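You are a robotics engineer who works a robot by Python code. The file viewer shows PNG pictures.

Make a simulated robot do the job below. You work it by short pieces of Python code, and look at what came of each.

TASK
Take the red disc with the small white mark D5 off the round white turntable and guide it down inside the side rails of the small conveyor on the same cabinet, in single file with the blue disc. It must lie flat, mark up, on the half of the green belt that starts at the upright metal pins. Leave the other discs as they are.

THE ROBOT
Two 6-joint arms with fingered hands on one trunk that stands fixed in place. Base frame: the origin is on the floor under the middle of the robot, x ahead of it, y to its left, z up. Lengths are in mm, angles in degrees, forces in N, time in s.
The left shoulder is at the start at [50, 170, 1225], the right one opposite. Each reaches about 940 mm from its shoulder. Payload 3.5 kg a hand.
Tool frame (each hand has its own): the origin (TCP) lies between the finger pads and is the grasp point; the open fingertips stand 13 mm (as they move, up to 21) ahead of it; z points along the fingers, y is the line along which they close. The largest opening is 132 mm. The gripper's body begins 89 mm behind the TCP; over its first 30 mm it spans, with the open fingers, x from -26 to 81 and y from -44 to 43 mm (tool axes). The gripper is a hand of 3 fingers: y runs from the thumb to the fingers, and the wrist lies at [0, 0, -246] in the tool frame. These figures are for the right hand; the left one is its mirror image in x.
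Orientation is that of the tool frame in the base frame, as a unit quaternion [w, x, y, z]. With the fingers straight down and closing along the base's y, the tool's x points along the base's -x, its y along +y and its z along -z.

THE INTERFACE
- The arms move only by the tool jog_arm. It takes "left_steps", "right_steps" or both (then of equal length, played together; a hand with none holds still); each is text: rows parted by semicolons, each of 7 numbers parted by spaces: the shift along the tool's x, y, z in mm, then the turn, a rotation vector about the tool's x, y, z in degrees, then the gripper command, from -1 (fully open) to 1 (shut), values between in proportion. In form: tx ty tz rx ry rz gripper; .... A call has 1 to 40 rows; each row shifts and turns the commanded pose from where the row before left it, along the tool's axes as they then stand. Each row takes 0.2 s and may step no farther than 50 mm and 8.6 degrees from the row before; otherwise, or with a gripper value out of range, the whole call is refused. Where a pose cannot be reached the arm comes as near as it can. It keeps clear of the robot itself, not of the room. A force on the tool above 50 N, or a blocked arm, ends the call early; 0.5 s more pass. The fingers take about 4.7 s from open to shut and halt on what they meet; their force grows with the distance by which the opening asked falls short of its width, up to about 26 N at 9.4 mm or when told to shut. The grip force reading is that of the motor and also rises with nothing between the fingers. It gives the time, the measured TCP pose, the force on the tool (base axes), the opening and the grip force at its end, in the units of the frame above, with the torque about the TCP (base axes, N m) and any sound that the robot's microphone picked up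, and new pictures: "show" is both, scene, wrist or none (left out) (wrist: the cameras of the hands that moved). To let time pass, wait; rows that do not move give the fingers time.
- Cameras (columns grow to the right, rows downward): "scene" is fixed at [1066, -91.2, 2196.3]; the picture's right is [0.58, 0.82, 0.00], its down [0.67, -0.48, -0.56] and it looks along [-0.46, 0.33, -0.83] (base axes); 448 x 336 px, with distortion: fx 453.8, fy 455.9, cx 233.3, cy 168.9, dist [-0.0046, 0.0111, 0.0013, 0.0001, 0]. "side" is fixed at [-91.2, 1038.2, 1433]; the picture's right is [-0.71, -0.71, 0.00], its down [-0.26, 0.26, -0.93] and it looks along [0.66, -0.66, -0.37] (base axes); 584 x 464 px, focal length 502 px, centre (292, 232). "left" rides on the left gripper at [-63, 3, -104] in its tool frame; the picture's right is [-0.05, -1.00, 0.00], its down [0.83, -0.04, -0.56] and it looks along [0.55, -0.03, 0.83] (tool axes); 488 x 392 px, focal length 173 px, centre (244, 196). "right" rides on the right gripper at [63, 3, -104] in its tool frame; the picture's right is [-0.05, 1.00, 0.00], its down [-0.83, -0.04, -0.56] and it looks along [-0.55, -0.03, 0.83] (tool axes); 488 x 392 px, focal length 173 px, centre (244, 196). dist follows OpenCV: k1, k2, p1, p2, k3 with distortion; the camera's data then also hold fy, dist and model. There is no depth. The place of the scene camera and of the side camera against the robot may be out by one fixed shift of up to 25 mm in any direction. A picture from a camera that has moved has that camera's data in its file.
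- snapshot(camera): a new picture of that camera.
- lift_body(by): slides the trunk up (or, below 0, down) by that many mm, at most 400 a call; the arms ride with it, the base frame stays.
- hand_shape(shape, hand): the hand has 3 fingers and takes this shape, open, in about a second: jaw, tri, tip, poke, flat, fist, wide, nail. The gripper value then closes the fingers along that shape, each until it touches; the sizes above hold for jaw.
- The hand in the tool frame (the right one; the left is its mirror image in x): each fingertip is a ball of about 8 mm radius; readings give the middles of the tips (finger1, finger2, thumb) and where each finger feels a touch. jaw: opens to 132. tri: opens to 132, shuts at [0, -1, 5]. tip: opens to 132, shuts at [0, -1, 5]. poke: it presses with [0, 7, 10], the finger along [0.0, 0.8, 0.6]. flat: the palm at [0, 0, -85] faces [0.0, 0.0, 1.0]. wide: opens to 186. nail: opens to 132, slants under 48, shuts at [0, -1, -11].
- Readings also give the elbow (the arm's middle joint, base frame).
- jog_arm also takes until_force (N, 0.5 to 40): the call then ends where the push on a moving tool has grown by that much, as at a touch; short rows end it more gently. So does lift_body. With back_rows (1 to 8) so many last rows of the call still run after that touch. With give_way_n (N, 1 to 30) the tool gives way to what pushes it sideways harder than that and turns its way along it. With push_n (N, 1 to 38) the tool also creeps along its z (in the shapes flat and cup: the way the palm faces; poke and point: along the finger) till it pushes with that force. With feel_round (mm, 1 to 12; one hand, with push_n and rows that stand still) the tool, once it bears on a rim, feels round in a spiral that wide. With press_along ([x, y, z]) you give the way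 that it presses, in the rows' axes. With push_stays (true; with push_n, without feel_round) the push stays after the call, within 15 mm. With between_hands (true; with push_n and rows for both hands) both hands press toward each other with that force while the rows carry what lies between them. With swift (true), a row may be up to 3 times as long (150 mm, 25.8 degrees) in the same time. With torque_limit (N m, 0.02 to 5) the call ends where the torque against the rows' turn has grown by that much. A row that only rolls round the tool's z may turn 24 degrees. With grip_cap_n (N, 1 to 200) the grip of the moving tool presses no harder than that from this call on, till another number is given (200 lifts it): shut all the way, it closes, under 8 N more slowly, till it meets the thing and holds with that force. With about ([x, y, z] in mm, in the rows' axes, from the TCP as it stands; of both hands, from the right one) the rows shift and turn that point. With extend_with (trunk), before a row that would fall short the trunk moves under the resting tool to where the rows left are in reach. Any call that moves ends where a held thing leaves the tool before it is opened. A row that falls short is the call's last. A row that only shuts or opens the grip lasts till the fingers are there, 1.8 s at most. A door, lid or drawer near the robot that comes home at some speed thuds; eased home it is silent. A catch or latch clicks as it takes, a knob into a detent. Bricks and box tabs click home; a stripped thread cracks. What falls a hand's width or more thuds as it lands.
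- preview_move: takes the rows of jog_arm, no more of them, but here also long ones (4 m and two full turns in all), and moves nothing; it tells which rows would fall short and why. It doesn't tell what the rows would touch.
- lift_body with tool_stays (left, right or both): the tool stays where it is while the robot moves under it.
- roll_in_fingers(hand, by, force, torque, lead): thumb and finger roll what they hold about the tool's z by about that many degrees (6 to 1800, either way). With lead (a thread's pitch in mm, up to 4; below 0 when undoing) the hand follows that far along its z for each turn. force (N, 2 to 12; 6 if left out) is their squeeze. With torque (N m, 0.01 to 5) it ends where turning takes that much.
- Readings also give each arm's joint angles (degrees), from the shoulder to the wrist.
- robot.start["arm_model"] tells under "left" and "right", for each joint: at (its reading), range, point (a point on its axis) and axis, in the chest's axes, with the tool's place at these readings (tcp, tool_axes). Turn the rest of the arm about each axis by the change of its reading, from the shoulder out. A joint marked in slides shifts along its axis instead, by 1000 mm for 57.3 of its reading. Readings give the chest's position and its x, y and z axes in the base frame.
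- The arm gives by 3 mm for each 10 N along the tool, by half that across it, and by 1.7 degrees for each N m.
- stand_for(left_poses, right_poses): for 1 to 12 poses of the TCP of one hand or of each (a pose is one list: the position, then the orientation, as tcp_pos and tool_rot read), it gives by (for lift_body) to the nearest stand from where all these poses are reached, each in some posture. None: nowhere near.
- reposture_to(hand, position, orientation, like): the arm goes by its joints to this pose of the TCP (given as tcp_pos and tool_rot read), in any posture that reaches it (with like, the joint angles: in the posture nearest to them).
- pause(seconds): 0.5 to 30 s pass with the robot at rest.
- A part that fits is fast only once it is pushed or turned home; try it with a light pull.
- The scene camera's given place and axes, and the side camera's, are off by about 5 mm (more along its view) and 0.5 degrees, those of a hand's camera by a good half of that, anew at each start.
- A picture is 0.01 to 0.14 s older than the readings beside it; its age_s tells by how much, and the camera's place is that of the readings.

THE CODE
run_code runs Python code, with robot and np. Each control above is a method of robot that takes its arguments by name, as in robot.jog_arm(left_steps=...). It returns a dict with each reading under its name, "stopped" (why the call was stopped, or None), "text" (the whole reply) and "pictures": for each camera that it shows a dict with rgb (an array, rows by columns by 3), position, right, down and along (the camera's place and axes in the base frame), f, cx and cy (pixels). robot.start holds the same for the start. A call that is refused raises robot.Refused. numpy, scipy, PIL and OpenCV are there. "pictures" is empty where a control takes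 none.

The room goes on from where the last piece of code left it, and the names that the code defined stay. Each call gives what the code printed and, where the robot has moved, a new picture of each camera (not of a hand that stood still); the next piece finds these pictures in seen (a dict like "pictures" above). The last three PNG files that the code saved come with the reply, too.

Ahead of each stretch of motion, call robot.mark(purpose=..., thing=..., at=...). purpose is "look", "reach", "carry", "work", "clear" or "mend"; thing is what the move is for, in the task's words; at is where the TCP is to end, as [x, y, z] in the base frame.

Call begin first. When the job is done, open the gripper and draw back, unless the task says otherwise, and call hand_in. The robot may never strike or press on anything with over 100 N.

Request:
begin()

```text
The code runs in /workdir/runs/start0.
t: 0.0
left_tcp_pos: [644.2, 387.3, 1117.7]
left_tool_rot: [0.0, 0.0, 1.0, 0.0]
left_force: [-0.1, -0.6, -0.2]
left_wrist_torque: [0.04, 0.02, -0.02]
left_grip_width: 132.1
left_gripper_force: 0.0
left_shape: jaw
left_fingertips: [[-12.2, 74.7, 5.2], [12.2, 73.9, 4.9], [-0.2, -74.8, 3.9]]
left_joint angles: [20.1, 102.5, 0.0, 13.1, 0.0, -102.5, 69.9]
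left_elbow: [551.8, 353.5, 1343.4]
right_tcp_pos: [582.2, 70.6, 1255.5]
right_tool_rot: [0.003, 0.0, 1.0, 0.001]
right_force: [0.3, 0.1, -0.4]
right_wrist_torque: [0.04, -0.02, 0.03]
right_grip_width: 132.0
right_gripper_force: 0.1
right_shape: jaw
right_fingertips: [[12.3, 74.6, 4.8], [-12.2, 74.8, 4.7], [0.1, -75.4, 3.5]]
right_joint angles: [-24.3, 115.5, 0.0, 12.9, 0.0, -115.2, -65.7]
right_elbow: [500.4, 31.4, 1460.3]
trunk travel left (down, up): [-710.0, 0.0]
chest position: [0.8, 1.0, 1225.7]
chest axes: [[1.0, 0.0, -0.0003], [0.0, 1.0, -0.0005], [0.0003, 0.0005, 1.0]]
at 0 s; pictures: scene, right, left, side
```

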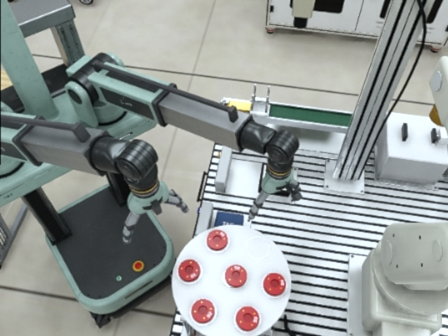

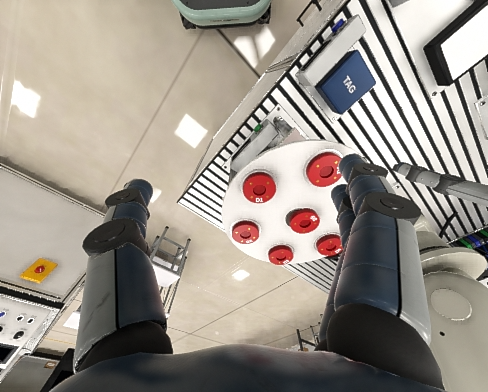

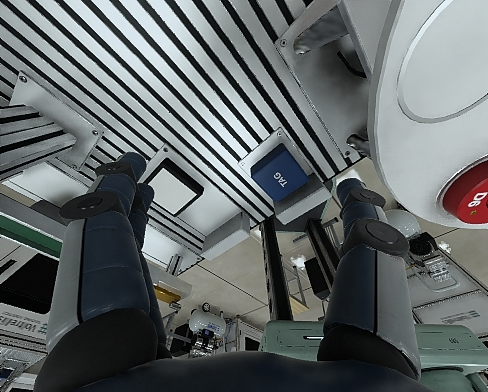

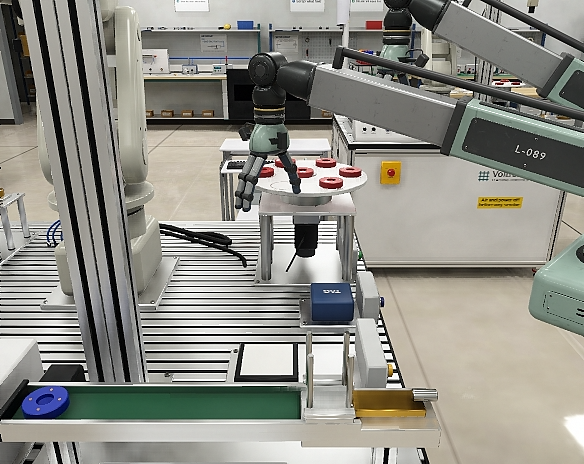

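```python
from PIL import Image
import cv2
S=robot.start
print(S.keys())
for k,p in S['pictures'].items():
    print(k,{a:(b if a!='rgb' else b.shape) for a,b in p.items()})
def up(p,name,box=None,s=3):
    im=Image.fromarray(p['rgb'] if isinstance(p,dict) else p)
    if box: im=im.crop(box)
    im=im.resize((int(im.width*s),int(im.height*s)),Image.LANCZOS); im.save(name)
P=S['pictures']
up(P['right'],'a.png',(210,130,370,280),7)
up(P['scene'],'b.png',(160,215,305,336),7)
up(P['side'],'c.png',None,2)
print(S['arm_model'])
```

```text
dict_keys(['stopped', 'text', 't', 'left_tcp_pos', 'left_tool_rot', 'left_force', 'left_wrist_torque', 'left_grip_width', 'left_gripper_force', 'left_shape', 'left_fingertips', 'left_joint angles', 'left_elbow', 'right_tcp_pos', 'right_tool_rot', 'right_force', 'right_wrist_torque', 'right_grip_width', 'right_gripper_force', 'right_shape', 'right_fingertips', 'right_joint angles', 'right_elbow', 'trunk travel left (down, up)', 'chest position', 'chest axes', 'pictures', 'arm_model'])
scene {'position': array([1066. ,  -91.2, 2196.3]), 'right': array([0.5789, 0.8154, 0.    ]), 'down': array([ 0.6742, -0.4787, -0.5624]), 'along': array([-0.4585,  0.3256, -0.8269]), 'f': 453.8, 'cx': 233.3, 'cy': 168.9, 'fy': 455.9, 'dist': array([-0.0046,  0.0111,  0.0013,  0.0001,  0.    ]), 'model': 'radial', 'age_s': 0.121, 'rgb': (336, 448, 3)}
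right {'position': array([ 518.3,   72.8, 1358.2]), 'right': array([0.0511, 0.9986, 0.0025]), 'down': array([ 0.8274, -0.0437,  0.5599]), 'along': array([ 0.5592, -0.0266, -0.8286]), 'f': 172.6, 'cx': 244.0, 'cy': 196.0, 'age_s': 0.121, 'rgb': (392, 488, 3)}
left {'position': array([ 707.6,  391.7, 1222. ]), 'right': array([ 0.0502, -0.9988,  0.0012]), 'down': array([-0.8305, -0.0411,  0.5555]), 'along': array([-0.5547, -0.0289, -0.8315]), 'f': 172.6, 'cx': 244.0, 'cy': 196.0, 'age_s': 0.107, 'rgb': (392, 488, 3)}
side {'position': array([ -91.2, 1038.2, 1433. ]), 'right': array([-0.7075, -0.7068,  0.    ]), 'down': array([-0.2632,  0.2635, -0.9281]), 'along': array([ 0.6559, -0.6566, -0.3725]), 'f': 501.7, 'cx': 292.0, 'cy': 232.0, 'age_s': 0.124, 'rgb': (464, 584, 3)}
{'left': {'at': [20.06, 102.53, 0.01, 13.05, 0.0, -102.54, 69.94], 'range': [[-107.0, 107.0], [38.0, 138.0], [0.0, 0.0], [0.0, 16.0], [-164.0, 164.0], [-115.0, 115.0], [-172.0, 172.0]], 'point': [[49.7, 169.4, -129.2], [49.7, 169.3, 0.8], [324.8, 269.7, 66.0], [552.0, 352.7, 119.9], [552.0, 352.7, 119.9], [643.7, 386.1, 141.7], [643.7, 386.2, 76.7]], 'axis': [[-0.0003, -0.0005, 1.0], [0.3429, -0.9394, -0.0004], [0.0, 0.0, 0.0], [0.9169, 0.3346, 0.2174], [-0.9169, -0.3346, -0.2174], [0.3429, -0.9394, -0.0005], [-0.0002, -0.0006, 1.0]], 'slides': [False, False, False, True, False, False, False], 'tcp': [643.7, 386.3, -104.7], 'tool_axes': [[-1.0, 0.0, -0.0002], [0.0, 1.0, 0.0006], [0.0002, 0.0006, -1.0]]}, 'right': {'at': [-24.26, 115.5, 0.0, 12.9, 0.0, -115.17, -65.74], 'range': [[-107.0, 107.0], [38.0, 138.0], [0.0, 0.0], [0.0, 16.0], [-164.0, 164.0], [-115.0, 115.0], [-172.0, 172.0]], 'point': [[49.7, -170.6, -129.4], [49.7, -170.7, 0.6], [296.5, -59.5, 129.9], [498.2, 31.4, 235.5], [498.2, 31.4, 235.5],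 [580.5, 68.4, 278.6], [580.9, 68.6, 213.6]], 'axis': [[0.0003, 0.0005, -1.0], [0.4108, -0.9117, -0.0004], [0.0, 0.0, 0.0], [0.8228, 0.3706, 0.4309], [0.8228, 0.3706, 0.4309], [0.4108, -0.9117, -0.0003], [0.0056, 0.0029, -1.0]], 'slides': [False, False, False, True, False, False, False], 'tcp': [581.9, 69.1, 32.3], 'tool_axes': [[-1.0, 0.0, -0.0056], [0.0, 1.0, 0.0029], [0.0056, 0.0029, -1.0]]}}
at 0 s; pictures: a.png, b.png, c.png
```

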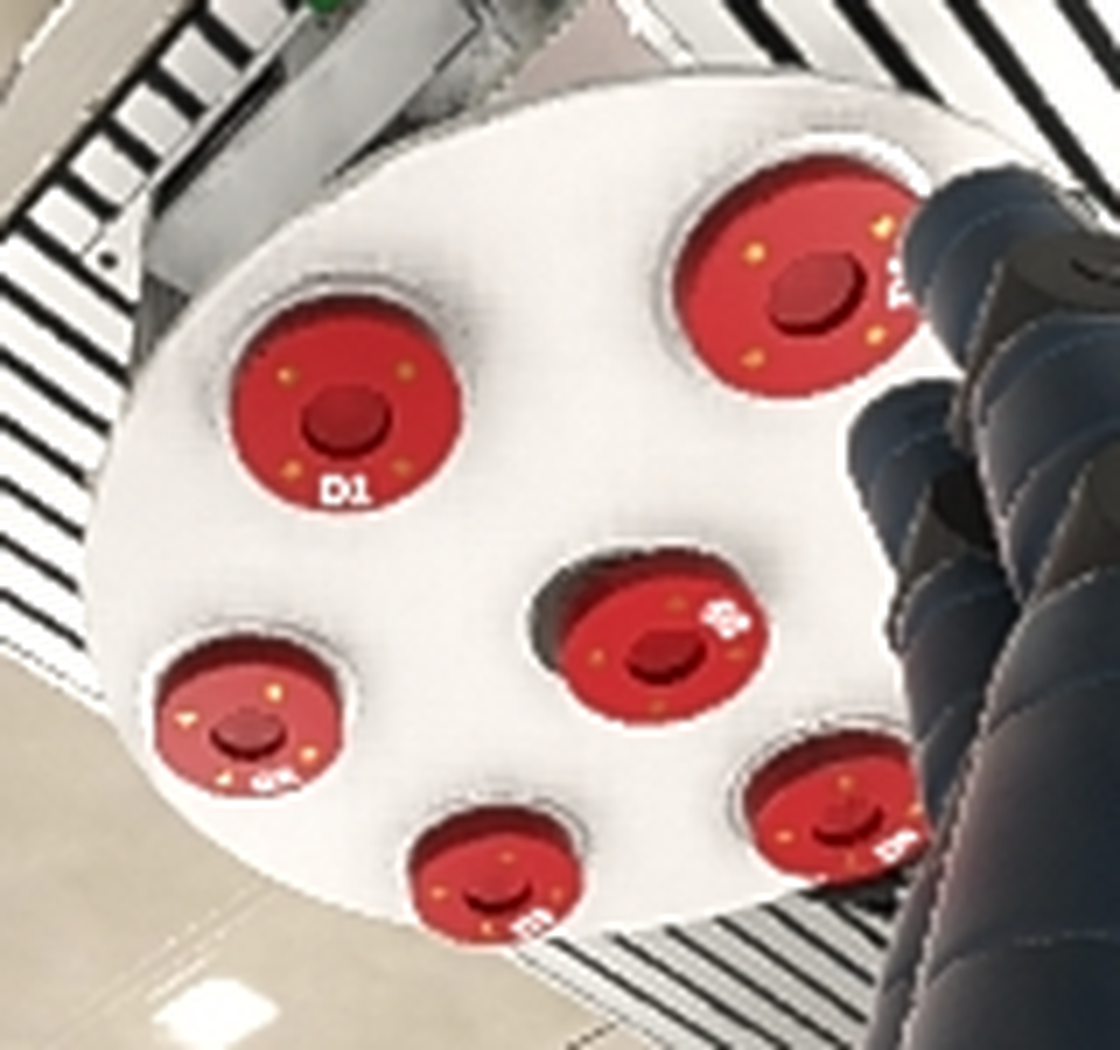

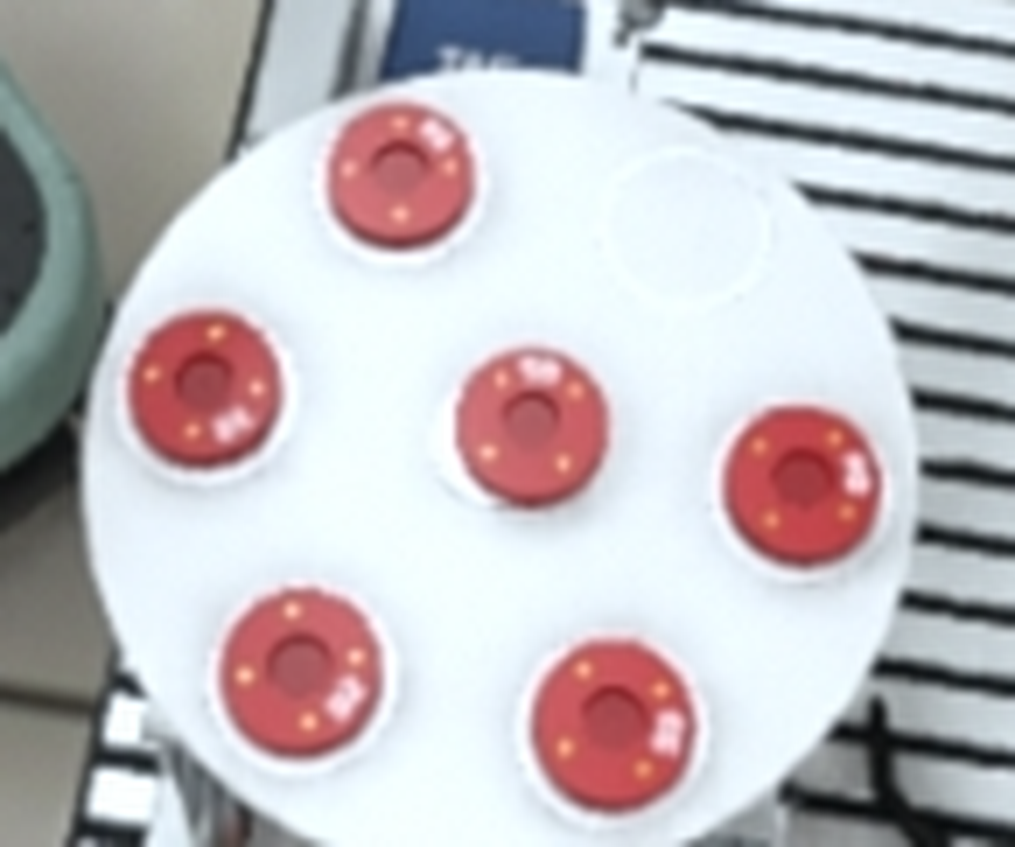

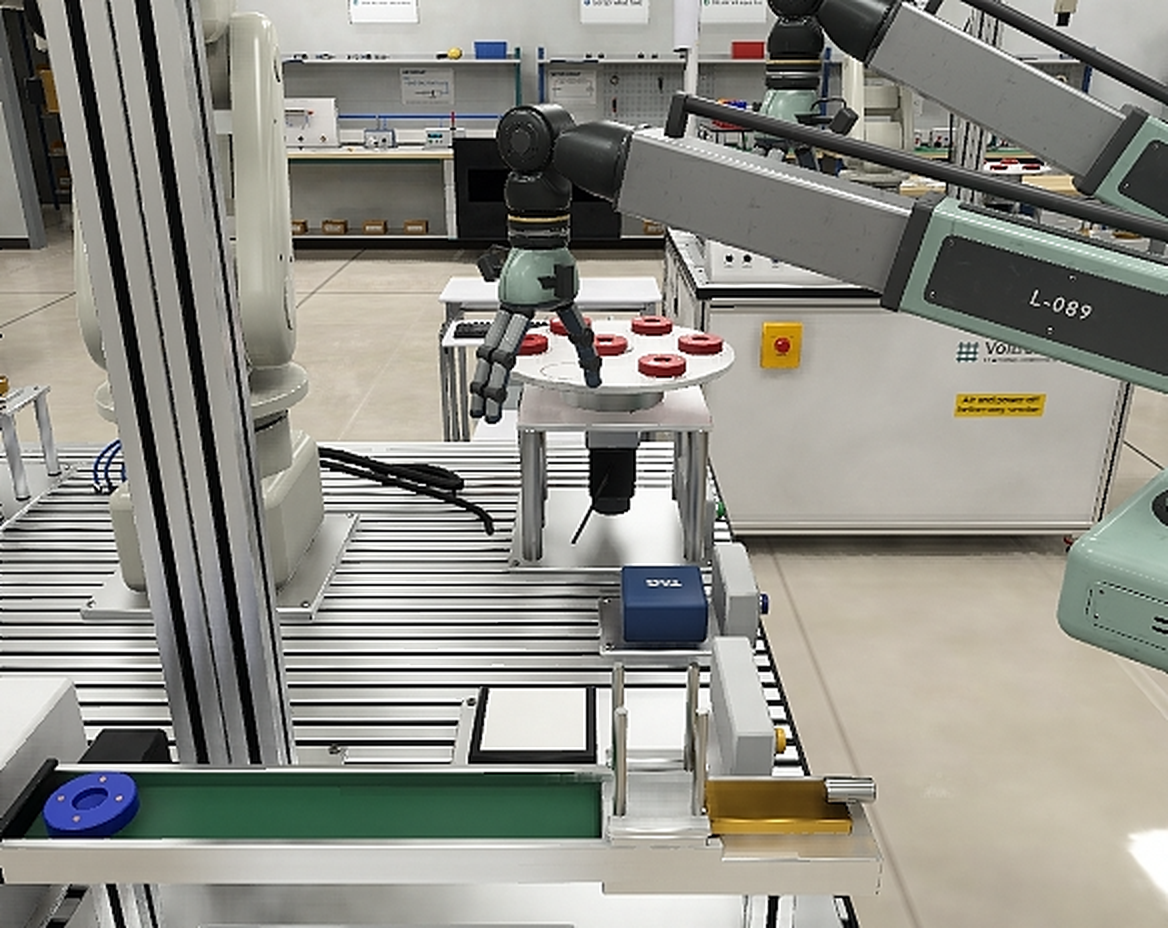

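```python
def avg(cam,n=8):
    L=[robot.snapshot(camera=cam) for i in range(n)]
    ps=[(l['pictures'][cam] if 'pictures' in l else l) for l in L]
    p=dict(ps[0]); p['rgb']=np.mean([q['rgb'].astype(float) for q in ps],0).round().astype(np.uint8); return p
A={c:avg(c,6) for c in ['scene','side','right','left']}
up(A['right'],'a.png',(278,200,328,242),20)
up(A['scene'],'b.png',(215,258,257,295),22)
up(A['side'],'c.png',(240,140,380,220),8)
```

```text
at 0 s; pictures: a.png, b.png, c.png
```

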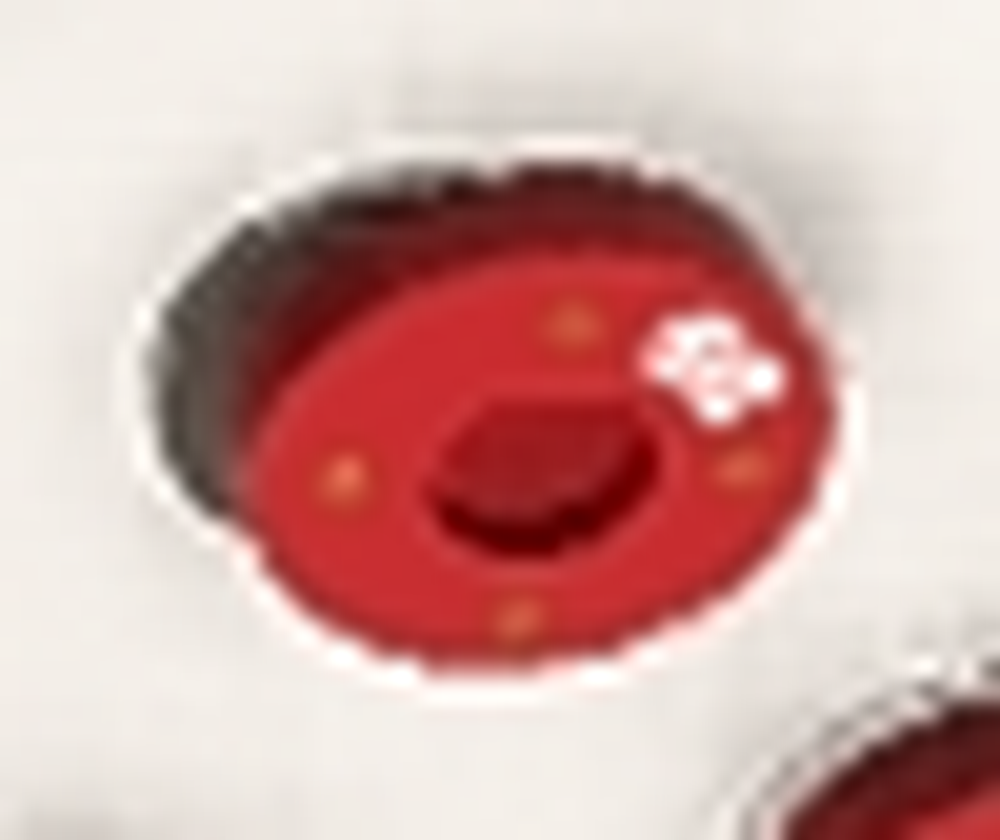

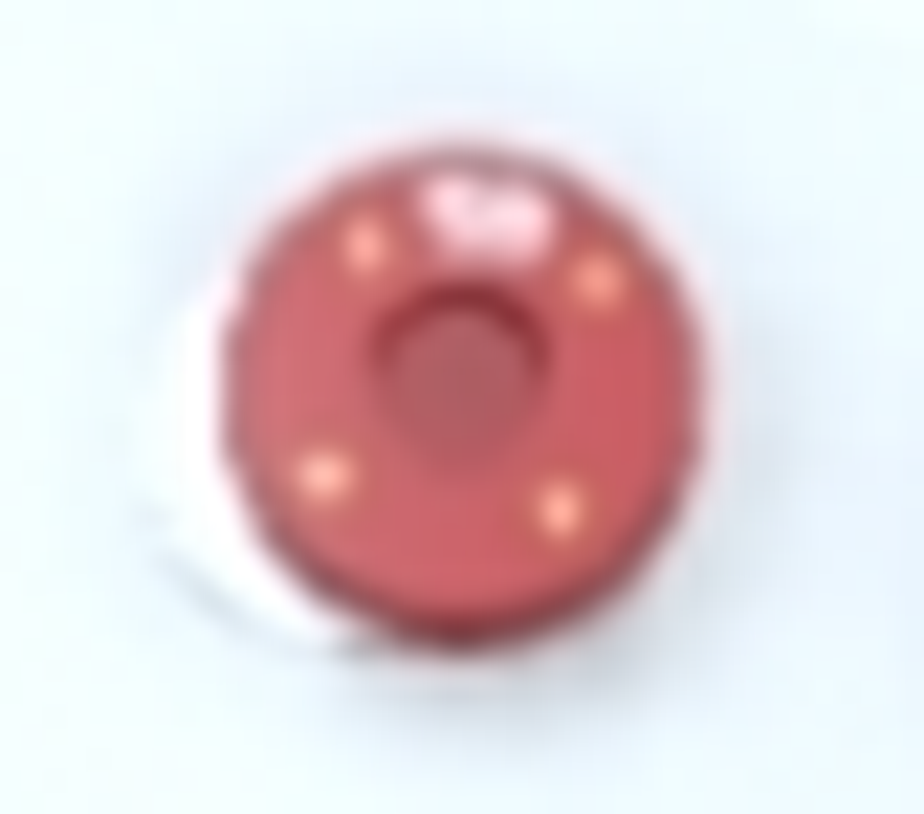

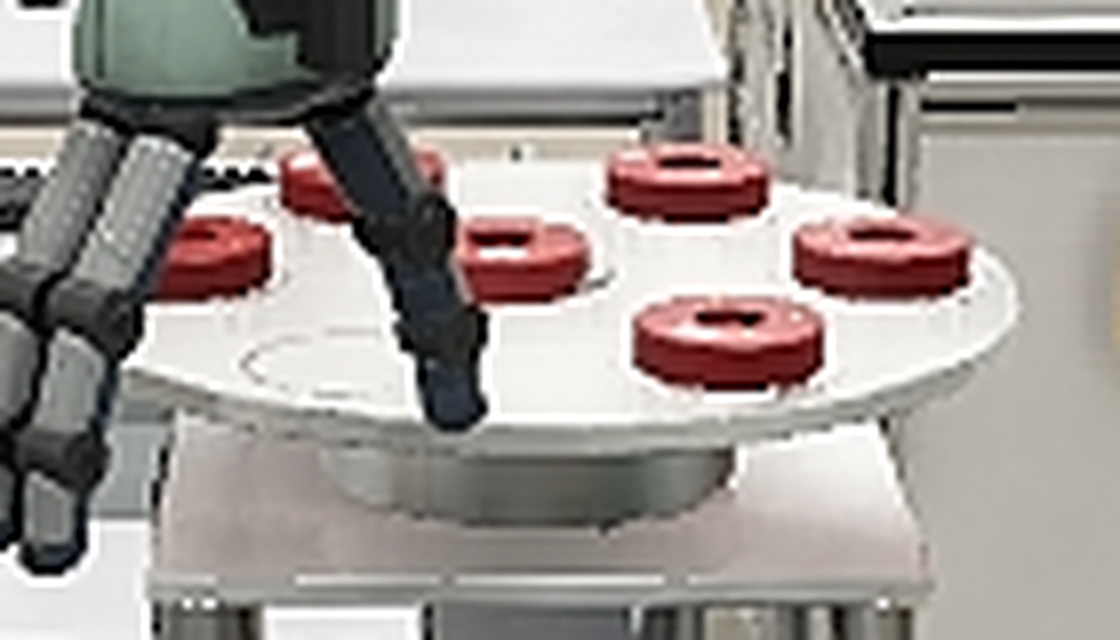

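```python
from scipy.spatial.transform import Rotation as R
from scipy.optimize import least_squares
def ray(p,u,v):
    fy=p.get('fy',p['f'])
    x=(u-p['cx'])/p['f'];y=(v-p['cy'])/fy
    if 'dist' in p:
        K=np.array([[p['f'],0,p['cx']],[0,fy,p['cy']],[0,0,1.]])
        x,y=cv2.undistortPoints(np.array([[[u,v]]],float),K,np.array(p['dist'],float))[0,0]
    d=x*np.array(p['right'])+y*np.array(p['down'])+np.array(p['along'])
    return np.array(p['position'],float),d/np.linalg.norm(d)
def proj(p,X):
    X=np.atleast_2d(X)-p['position']
    x=X@p['right']/(X@p['along']);y=X@p['down']/(X@p['along'])
    if 'dist' in p:
        k1,k2,p1,p2,k3=p['dist'];r2=x*x+y*y;f=1+k1*r2+k2*r2**2
        x,y=x*f+2*p1*x*y+p2*(r2+2*x*x),y*f+p1*(r2+2*y*y)+2*p2*x*y
    return np.c_[p['cx']+p['f']*x,p['cy']+p.get('fy',p['f'])*y]
def tri(*rs):
    M=np.zeros((3,3));b=np.zeros(3)
    for o,d in rs:
        Q=np.eye(3)-np.outer(d,d);M+=Q;b+=Q@o
    X=np.linalg.solve(M,b)
    return X.round(1),[round(float(np.linalg.norm(np.cross(X-o,d))),1) for o,d in rs]
def onz(p,u,v,z):
    o,d=ray(p,u,v);return (o+d*(z-o[2])/d[2]).round(1)
def c(box,s,x,y): return (box[0]+x/s,box[1]+y/s)
rr={'D1':(346,420),'D6':(816,292),'M':(667,655),'D2':(248,735),'D3':(498,892),'D4':(848,822)}
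ss={'D1':(204,380),'D6':(400,168),'M':(531,420),'D2':(301,665),'D3':(613,718),'D4':(803,478)}
dd={'D1':(882,235),'D6':(728,318),'M':(502,238),'D2':(689,161)}
for k in rr:
    r1=ray(A['right'],*c((210,130),7,*rr[k]));r2=ray(A['scene'],*c((160,215),7,*ss[k]))
    print(k,'r+sc',tri(r1,r2))
    if k in dd:
        r3=ray(A['side'],*c((240,140),8,*dd[k]));print('   sc+sd',tri(r2,r3),'r+sd',tri(r1,r3))
up(A['scene'],'a.png',(200,70,370,170),7)
up(A['side'],'b.png',(230,310,450,460),6)
up(A['left'],'c.png',None,2.6)
```

```text
D1 r+sc (array([ 657.3,   77.9, 1135.2]), [11.7, 11.7])
   sc+sd (array([ 656.3,   74.2, 1115.7]), [8.4, 8.4]) r+sd (array([ 662.5,   88.1, 1119.2]), [6.2, 6.2])
D6 r+sc (array([ 630. ,  173.4, 1142.9]), [7.5, 7.5])
   sc+sd (array([ 628.5,  178.3, 1115.4]), [8.8, 8.8]) r+sd (array([ 636.1,  189.8, 1118.7]), [5.6, 5.6])
M r+sc (array([ 732.8,  160.7, 1134. ]), [9.0, 9.0])
   sc+sd (array([ 735.3,  161.6, 1115.4]), [8.4, 8.4]) r+sd (array([ 740.5,  173.1, 1120.1]), [5.1, 5.1])
D2 r+sc (array([ 759.3,   51.9, 1129.2]), [11.8, 11.8])
   sc+sd (array([ 760.4,   46.9, 1115.9]), [7.8, 7.8]) r+sd (array([ 763.1,   61.5, 1121. ]), [5.4, 5.4])
D3 r+sc (array([ 831.8,  125.5, 1128.6]), [10.1, 10.1])
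D4 r+sc (array([ 803.1,  224.3, 1131. ]), [7.3, 7.3])
at 0 s; pictures: a.png, b.png, c.png
```

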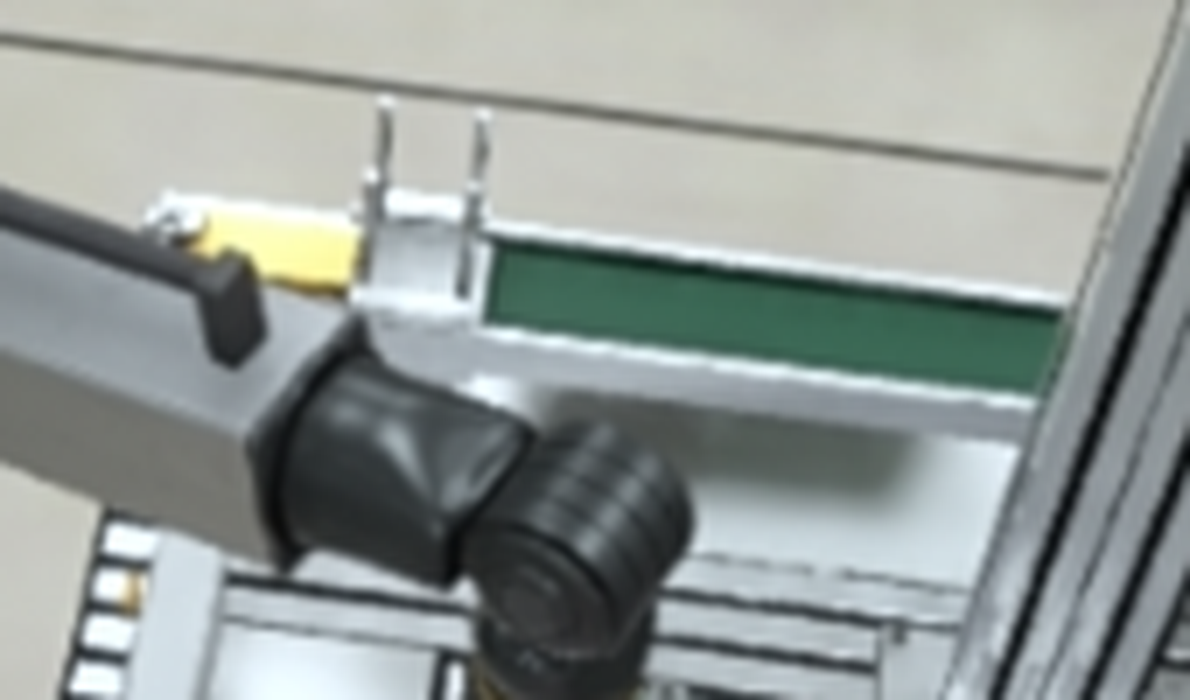

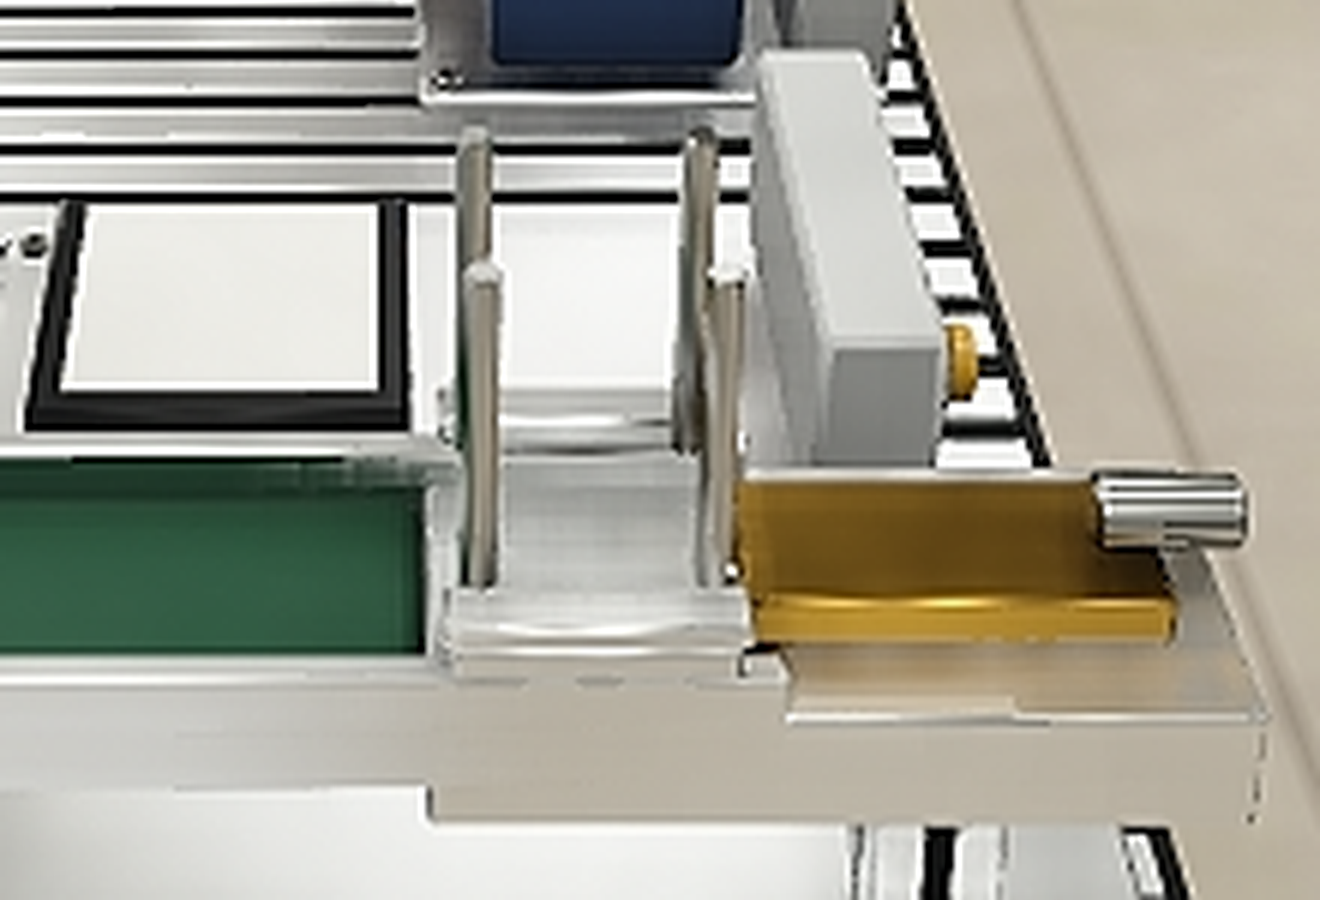

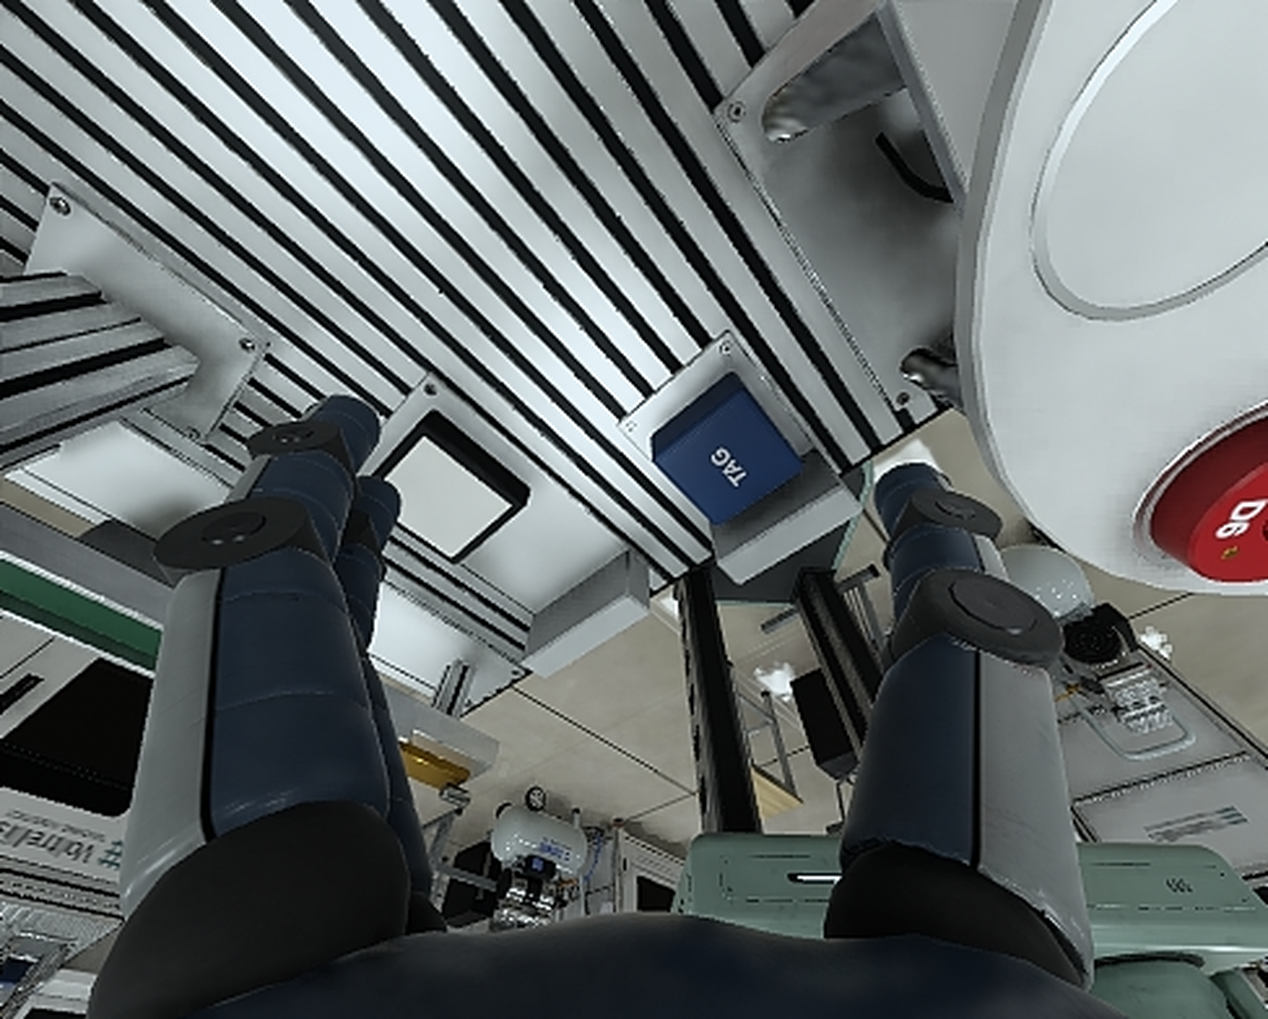

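```python
up(A['scene'],'a.png',(110,150,330,260),6)
up(A['side'],'b.png',(215,130,395,340),6)
up(A['right'],'c.png',(230,0,488,220),5)
```

```text
at 0 s; pictures: a.png, b.png, c.png
```

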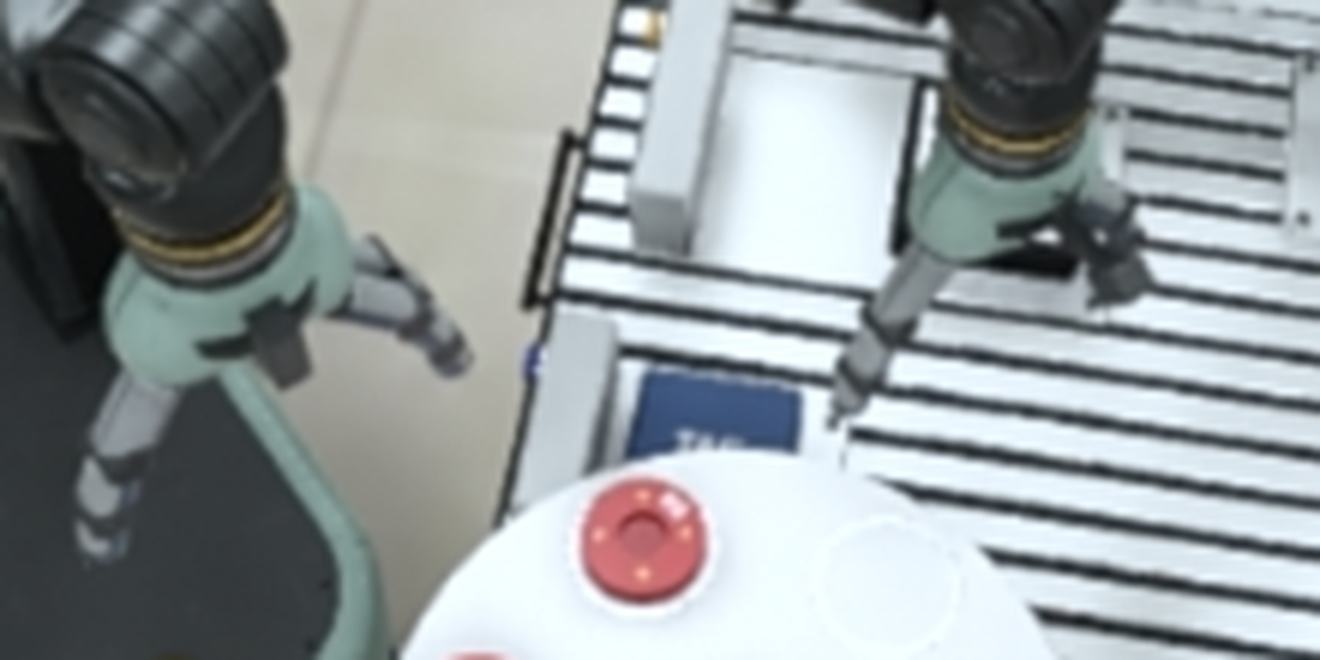

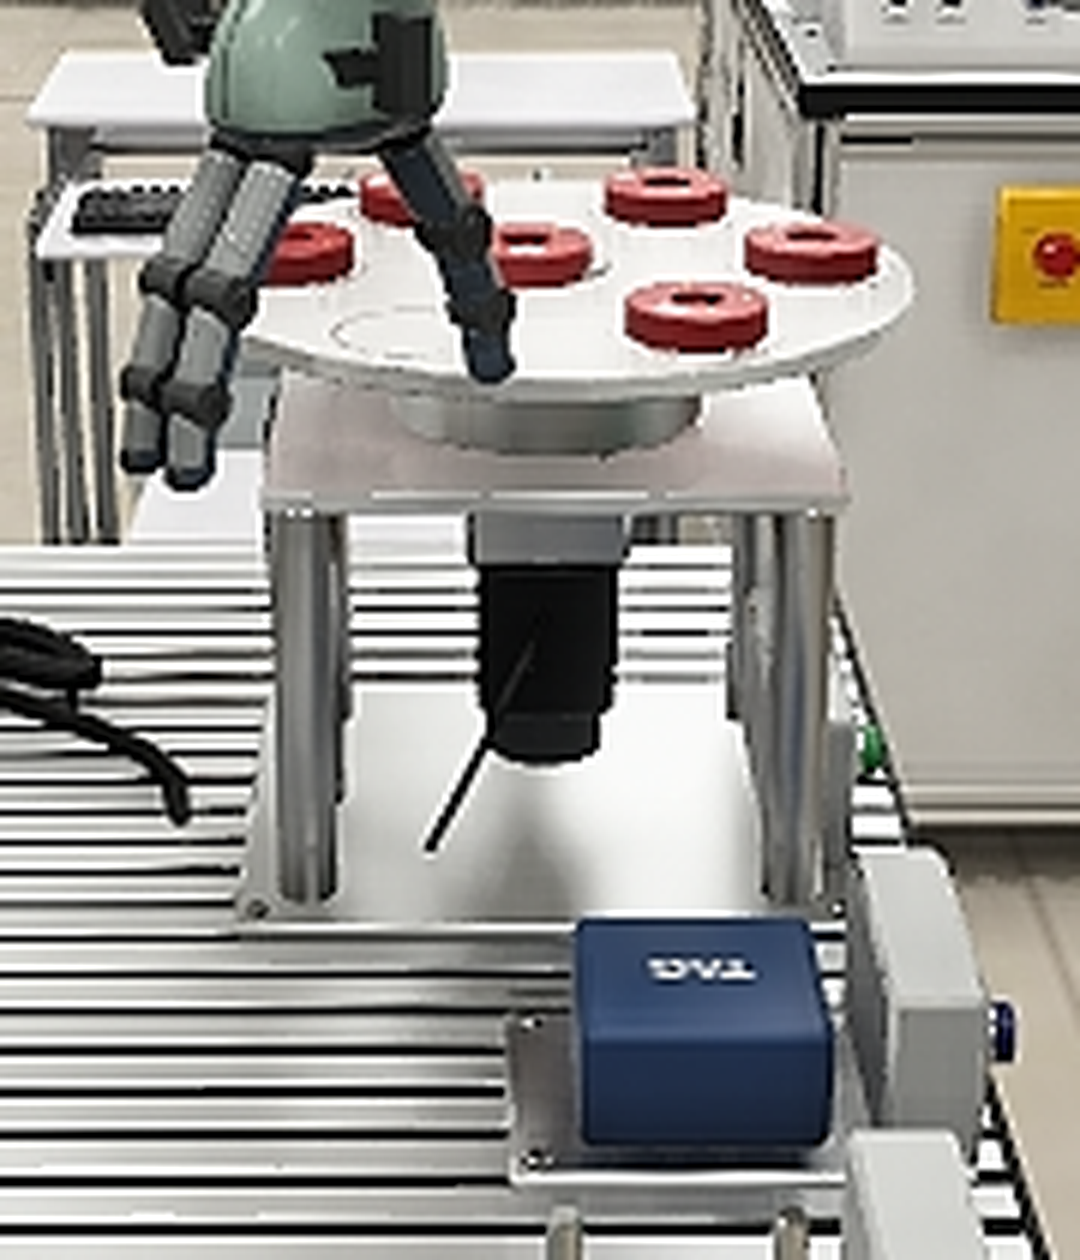

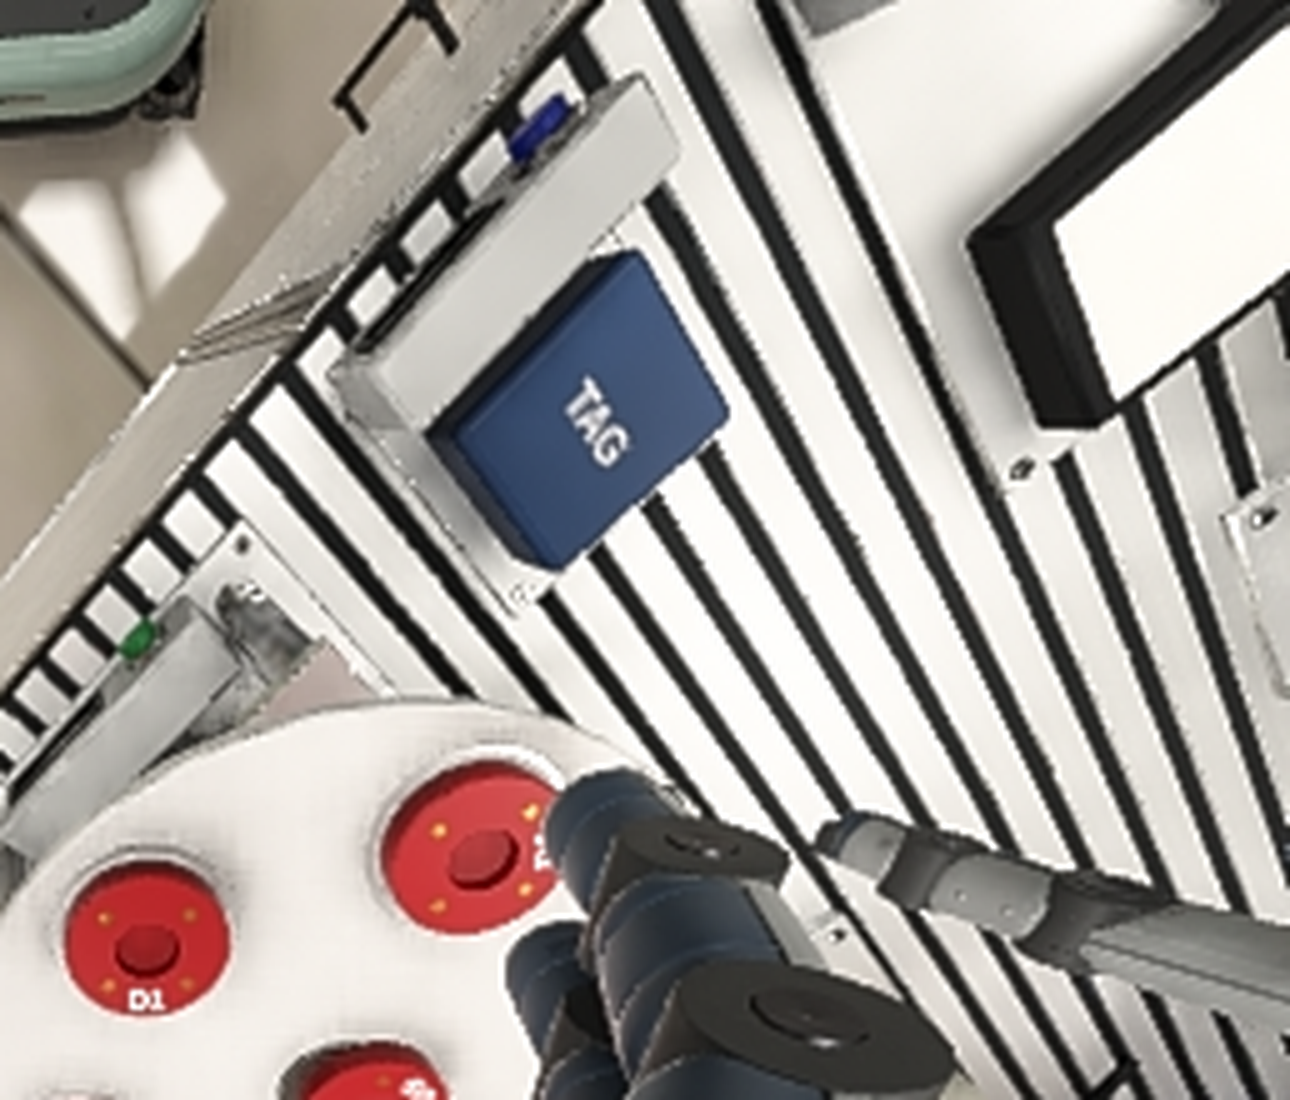

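```python
def Rq(q): return R.from_quat([q[1],q[2],q[3],q[0]])
def tipsw(r,h): return np.array(r[h+'_tcp_pos'])+Rq(r[h+'_tool_rot']).apply(np.array(r[h+'_fingertips']))
LT=tipsw(S,'left');RT=tipsw(S,'right');print(LT,RT)
obs=[]
def add(cam,box,s,d,sig=0.6):
    for k,v in d.items(): obs.append((cam,k,np.array(c(box,s,*v)),1.3 if k in known else sig))
known={'lth':LT[2],'lf1':LT[0],'lf2':LT[1],'rth':RT[2],'rf2':RT[1]}
add('side',(215,130),6,dict(ttl=(256,909),ttr=(838,908),tgf=(530,1024),tgn=(535,1159),tag=(702,969),lth=(490,362),lf1=(140,453),lf2=(189,467)))
add('side',(230,310),6,dict(padfr=(378,205),padfl=(86,205),padnr=(378,390),pads=(35,244),pnr=(728,272),pnl=(483,272),pfr=(703,135),pfl=(476,135)))
add('side',(240,140),8,dd)
add('right',(210,130),7,rr)
add('scene',(160,215),7,ss)
add('right',(230,0),5,dict(ttr=(241,545),ttl=(838,934),tgf=(523,596),tag=(597,423),pads=(1021,468),ps1=(1262,518),lth=(845,835),padfr=(1055,228),padfl=(1114,402)))
add('left',(0,0),2.6,dict(ttl=(736,110),ttr=(903,399),tgf=(726,348),tgn=(630,426),tag=(727,467),pads=(430,388),ps1=(247,345),ps2=(194,434),padfl=(428,434),padfr=(516,506),padnr=(452,558)))
add('scene',(110,150),6,dict(tgn=(833,424),ps1=(1302,218),ps2=(1309,62),rth=(103,545),rf2=(450,358),lth=(850,402)))
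add('scene',(200,70),7,dict(pnr=(385,103),pnl=(482,117),pfr=(371,178),pfl=(472,190)))
cams=['scene','side','right','left']
def adj(p,dt,dr):
    q=dict(p);Rr=R.from_rotvec(np.radians(dr))
    q['position']=p['position']+dt
    for k in('right','down','along'): q[k]=Rr.apply(p[k])
    return q
names=sorted({o[1] for o in obs}-set(known))
X0=np.array([tri(*[ray(A[o[0]],*o[2]) for o in obs if o[1]==n])[0] for n in names])
def unpack(x):
    sh=x[:3];C={}
    for i,cn in enumerate(cams):
        C[cn]=adj(A[cn],x[3+6*i:6+6*i]+(sh if i<2 else 0),x[6+6*i:9+6*i])
    pts=dict(zip(names,x[27:].reshape(-1,3)));pts.update(known);return C,pts
def res(x):
    C,pts=unpack(x)
    r=[(proj(C[o[0]],pts[o[1]])[0]-o[2])/o[3] for o in obs]
    r.append(x[:3]/15)
    for i in range(4):
        k=1 if i<2 else .55
        r+= [x[3+6*i:6+6*i]/(4*k),x[6+6*i:9+6*i]/(.4*k)]
    zs=np.array([pts[k][2] for k in['D1','D2','D3','D4','D6']]);r.append((zs-zs.mean())/.3)
    zs=np.array([pts[k][2] for k in['pnr','pnl','pfr','pfl']]);r.append((zs-zs.mean())/.3)
    return np.concatenate(r)
sol=least_squares(res,np.r_[np.zeros(27),X0.ravel()],loss='soft_l1')
C,pts=unpack(sol.x)
np.set_printoptions(suppress=True,precision=2)
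print(sol.x[:3],sol.x[3:27].reshape(4,6))
for k,v in pts.items(): print(k,v,[(o[0],(proj(C[o[0]],v)[0]-o[2]).round(1).tolist()) for o in obs if o[1]==k])
```

```text
[[ 656.4  462.  1112.5]
 [ 632.   461.2 1112.8]
 [ 644.4  312.5 1113.8]] [[ 569.92857351  145.2095245  1250.77549525]
 [ 594.42753132  145.40917711 1251.02289177]
 [ 582.12145399   -4.79284867 1251.84867151]]
[12.65 14.48  1.41] [[ 1.01  0.92  0.92  0.32 -0.39 -0.48]
 [-0.29 -0.16 -0.81  0.   -0.02 -0.12]
 [ 0.42  2.05  0.44  0.1   0.08 -0.06]
 [-3.45  0.66 -1.06 -0.    0.04  0.17]]
D1 [ 671.74   93.75 1115.56] [('side', [0.1, -0.0]), ('right', [0.1, 0.0]), ('scene', [-0.1, 0.1])]
D2 [ 776.23   65.52 1115.59] [('side', [-0.1, 0.2]), ('right', [0.1, -0.1]), ('scene', [-0.1, 0.2])]
D3 [ 852.26  141.59 1115.56] [('right', [-0.0, -0.0]), ('scene', [0.0, -0.0])]
D4 [ 824.66  245.88 1115.55] [('right', [-0.0, 0.1]), ('scene', [0.0, -0.1])]
D6 [ 644.25  198.11 1115.54] [('side', [0.2, 0.0]), ('right', [0.1, 0.2]), ('scene', [-0.0, -0.1])]
M [ 751.76  180.47 1115.87] [('side', [-0.0, 0.0]), ('right', [-0.1, 0.0]), ('scene', [0.0, -0.1])]
padfl [545.23 551.26 887.7 ] [('side', [0.4, 0.1]), ('right', [-0.2, 0.2]), ('left', [-0.9, 0.2])]
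padfr [480.8  487.46 888.52] [('side', [0.1, -0.3]), ('right', [-0.4, -0.4]), ('left', [-1.0, -0.2])]
padnr [416.79 552.22 888.1 ] [('side', [0.0, -0.0]), ('left', [-0.0, -0.0])]
pads [573.27 551.87 859.35] [('side', [-0.2, 0.1]), ('right', [0.3, 0.4]), ('left', [0.5, 0.2])]
pfl [ 297.41  642.73 1070.1 ] [('side', [-0.0, 0.0]), ('scene', [-0.1, 0.0])]
pfr [ 262.66  608.05 1070.09] [('side', [-0.1, -0.0]), ('scene', [-0.1, -0.1])]
pnl [ 262.72  677.65 1070.08] [('side', [0.1, -0.0]), ('scene', [0.2, -0.1])]
pnr [ 227.7   643.2  1070.11] [('side', [-0.0, 0.1]), ('scene', [-0.1, 0.1])]
ps1 [601.43 686.13 861.15] [('right', [0.2, -0.0]), ('left', [0.2, -0.1]), ('scene', [0.1, 0.1])]
ps2 [521.65 765.39 859.93] [('left', [0.0, 0.1]), ('scene', [0.1, 0.1])]
tag [539.48 308.64 907.52] [('side', [-0.2, 0.2]), ('right', [0.3, -0.2]), ('left', [0.7, -0.1])]
tgf [618.04 315.66 857.37] [('side', [-0.1, -0.3]), ('right', [-0.2, -0.7]), ('left', [-0.2, -0.2])]
tgn [548.27 386.63 858.61] [('side', [-0.2, 0.1]), ('left', [0.4, 0.2]), ('scene', [0.2, -0.1])]
ttl [ 732.55  360.73 1027.86] [('side', [-4.1, -57.9]), ('right', [-21.7, -0.1]), ('left', [-0.1, 0.2])]
ttr [586.48 163.32 861.88] [('side', [0.7, 0.0]), ('right', [0.4, 0.1]), ('left', [0.1, -0.3])]
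lth [ 644.4  312.5 1113.8] [('side', [-0.3, 0.6]), ('right', [1.9, 0.9]), ('scene', [0.4, -0.5])]
lf1 [ 656.4  462.  1112.5] [('side', [0.6, 0.8])]
lf2 [ 632.   461.2 1112.8] [('side', [0.8, 1.1])]
rth [ 582.12   -4.79 1251.85] [('scene', [-0.3, -0.7])]
rf2 [ 594.43  145.41 1251.02] [('scene', [0.7, 0.6])]
at 0 s; pictures: none, as the robot has not moved
```

```python
obs=[o for o in obs if not(o[1]=='ttl' and o[0]=='right')]
X0=np.array([tri(*[ray(A[o[0]],*o[2]) for o in obs if o[1]==n])[0] for n in names])
sol=least_squares(res,np.r_[np.zeros(27),X0.ravel()],loss='soft_l1')
C,pts=unpack(sol.x)
print(sol.x[:3],sol.x[3:27].reshape(4,6))
for k,v in pts.items(): print(k,v,[(o[0],(proj(C[o[0]],v)[0]-o[2]).round(1).tolist()) for o in obs if o[1]==k])
up(A['side'],'a.png',(0,360,130,450),10)
up(A['side'],'b.png',(250,360,380,450),10)
up(A['scene'],'c.png',None,3)
```

```text
[13.5  14.3   1.32] [[ 0.81  1.11  1.42  0.33 -0.38 -0.47]
 [-0.08 -0.34 -1.31 -0.03  0.03 -0.12]
 [ 0.11  2.2   0.46  0.1   0.03 -0.02]
 [-2.2  -0.   -0.34  0.04  0.15  0.14]]
D1 [ 671.88   94.   1115.33] [('side', [0.1, -0.1]), ('right', [0.1, 0.0]), ('scene', [-0.1, 0.1])]
D2 [ 776.48   65.75 1115.36] [('side', [-0.1, 0.1]), ('right', [0.1, -0.1]), ('scene', [-0.1, 0.1])]
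D3 [ 852.64  141.98 1115.34] [('right', [-0.1, -0.1]), ('scene', [0.1, -0.0])]
D4 [ 824.94  246.4  1115.34] [('right', [-0.1, 0.0]), ('scene', [0.1, -0.1])]
D6 [ 644.28  198.47 1115.31] [('side', [0.2, -0.0]), ('right', [0.1, 0.2]), ('scene', [-0.1, -0.1])]
M [ 751.9   180.84 1115.6 ] [('side', [-0.1, -0.0]), ('right', [-0.1, -0.0]), ('scene', [0.0, -0.1])]
padfl [545.08 551.35 887.64] [('side', [0.3, 0.1]), ('right', [-0.3, 0.2]), ('left', [-0.8, 0.3])]
padfr [480.63 487.45 888.54] [('side', [0.1, -0.3]), ('right', [-0.4, -0.4]), ('left', [-1.0, -0.2])]
padnr [416.45 552.43 888.42] [('side', [-0.0, 0.0]), ('left', [0.0, 0.0])]
pads [573.14 551.92 859.28] [('side', [-0.3, 0.1]), ('right', [0.2, 0.4]), ('left', [0.6, 0.3])]
pfl [ 297.28  643.07 1070.3 ] [('side', [-0.0, 0.0]), ('scene', [-0.1, -0.0])]
pfr [ 262.64  608.4  1070.29] [('side', [-0.0, -0.0]), ('scene', [-0.1, -0.1])]
pnl [ 262.66  677.92 1070.28] [('side', [0.1, -0.0]), ('scene', [0.2, -0.1])]
pnr [ 227.76  643.49 1070.31] [('side', [-0.0, 0.1]), ('scene', [-0.1, 0.1])]
ps1 [601.4  687.38 860.29] [('right', [0.2, 0.0]), ('left', [0.2, -0.1]), ('scene', [0.2, 0.1])]
ps2 [522.28 765.14 861.21] [('left', [0.0, 0.1]), ('scene', [0.1, 0.1])]
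tag [539.45 308.53 907.51] [('side', [-0.1, 0.1]), ('right', [0.2, -0.2]), ('left', [0.4, -0.1])]
tgf [618.17 315.39 857.3 ] [('side', [-0.1, -0.4]), ('right', [-0.4, -0.6]), ('left', [-0.3, -0.2])]
tgn [548.27 386.53 858.51] [('side', [-0.2, 0.1]), ('left', [0.2, 0.2]), ('scene', [0.1, -0.0])]
ttl [757.86 332.38 860.58] [('side', [-0.3, 0.0]), ('left', [0.1, 0.1])]
ttr [586.62 162.89 861.95] [('side', [0.7, -0.1]), ('right', [0.2, 0.1]), ('left', [-0.1, -0.3])]
lth [ 644.4  312.5 1113.8] [('side', [-0.2, 0.4]), ('right', [1.7, 1.0]), ('scene', [0.2, -0.5])]
lf1 [ 656.4  462.  1112.5] [('side', [0.6, 0.5])]
lf2 [ 632.   461.2 1112.8] [('side', [0.8, 0.8])]
rth [ 582.12   -4.79 1251.85] [('scene', [-0.4, -0.7])]
rf2 [ 594.43  145.41 1251.02] [('scene', [0.6, 0.6])]
at 0 s; pictures: a.png, b.png, c.png
```

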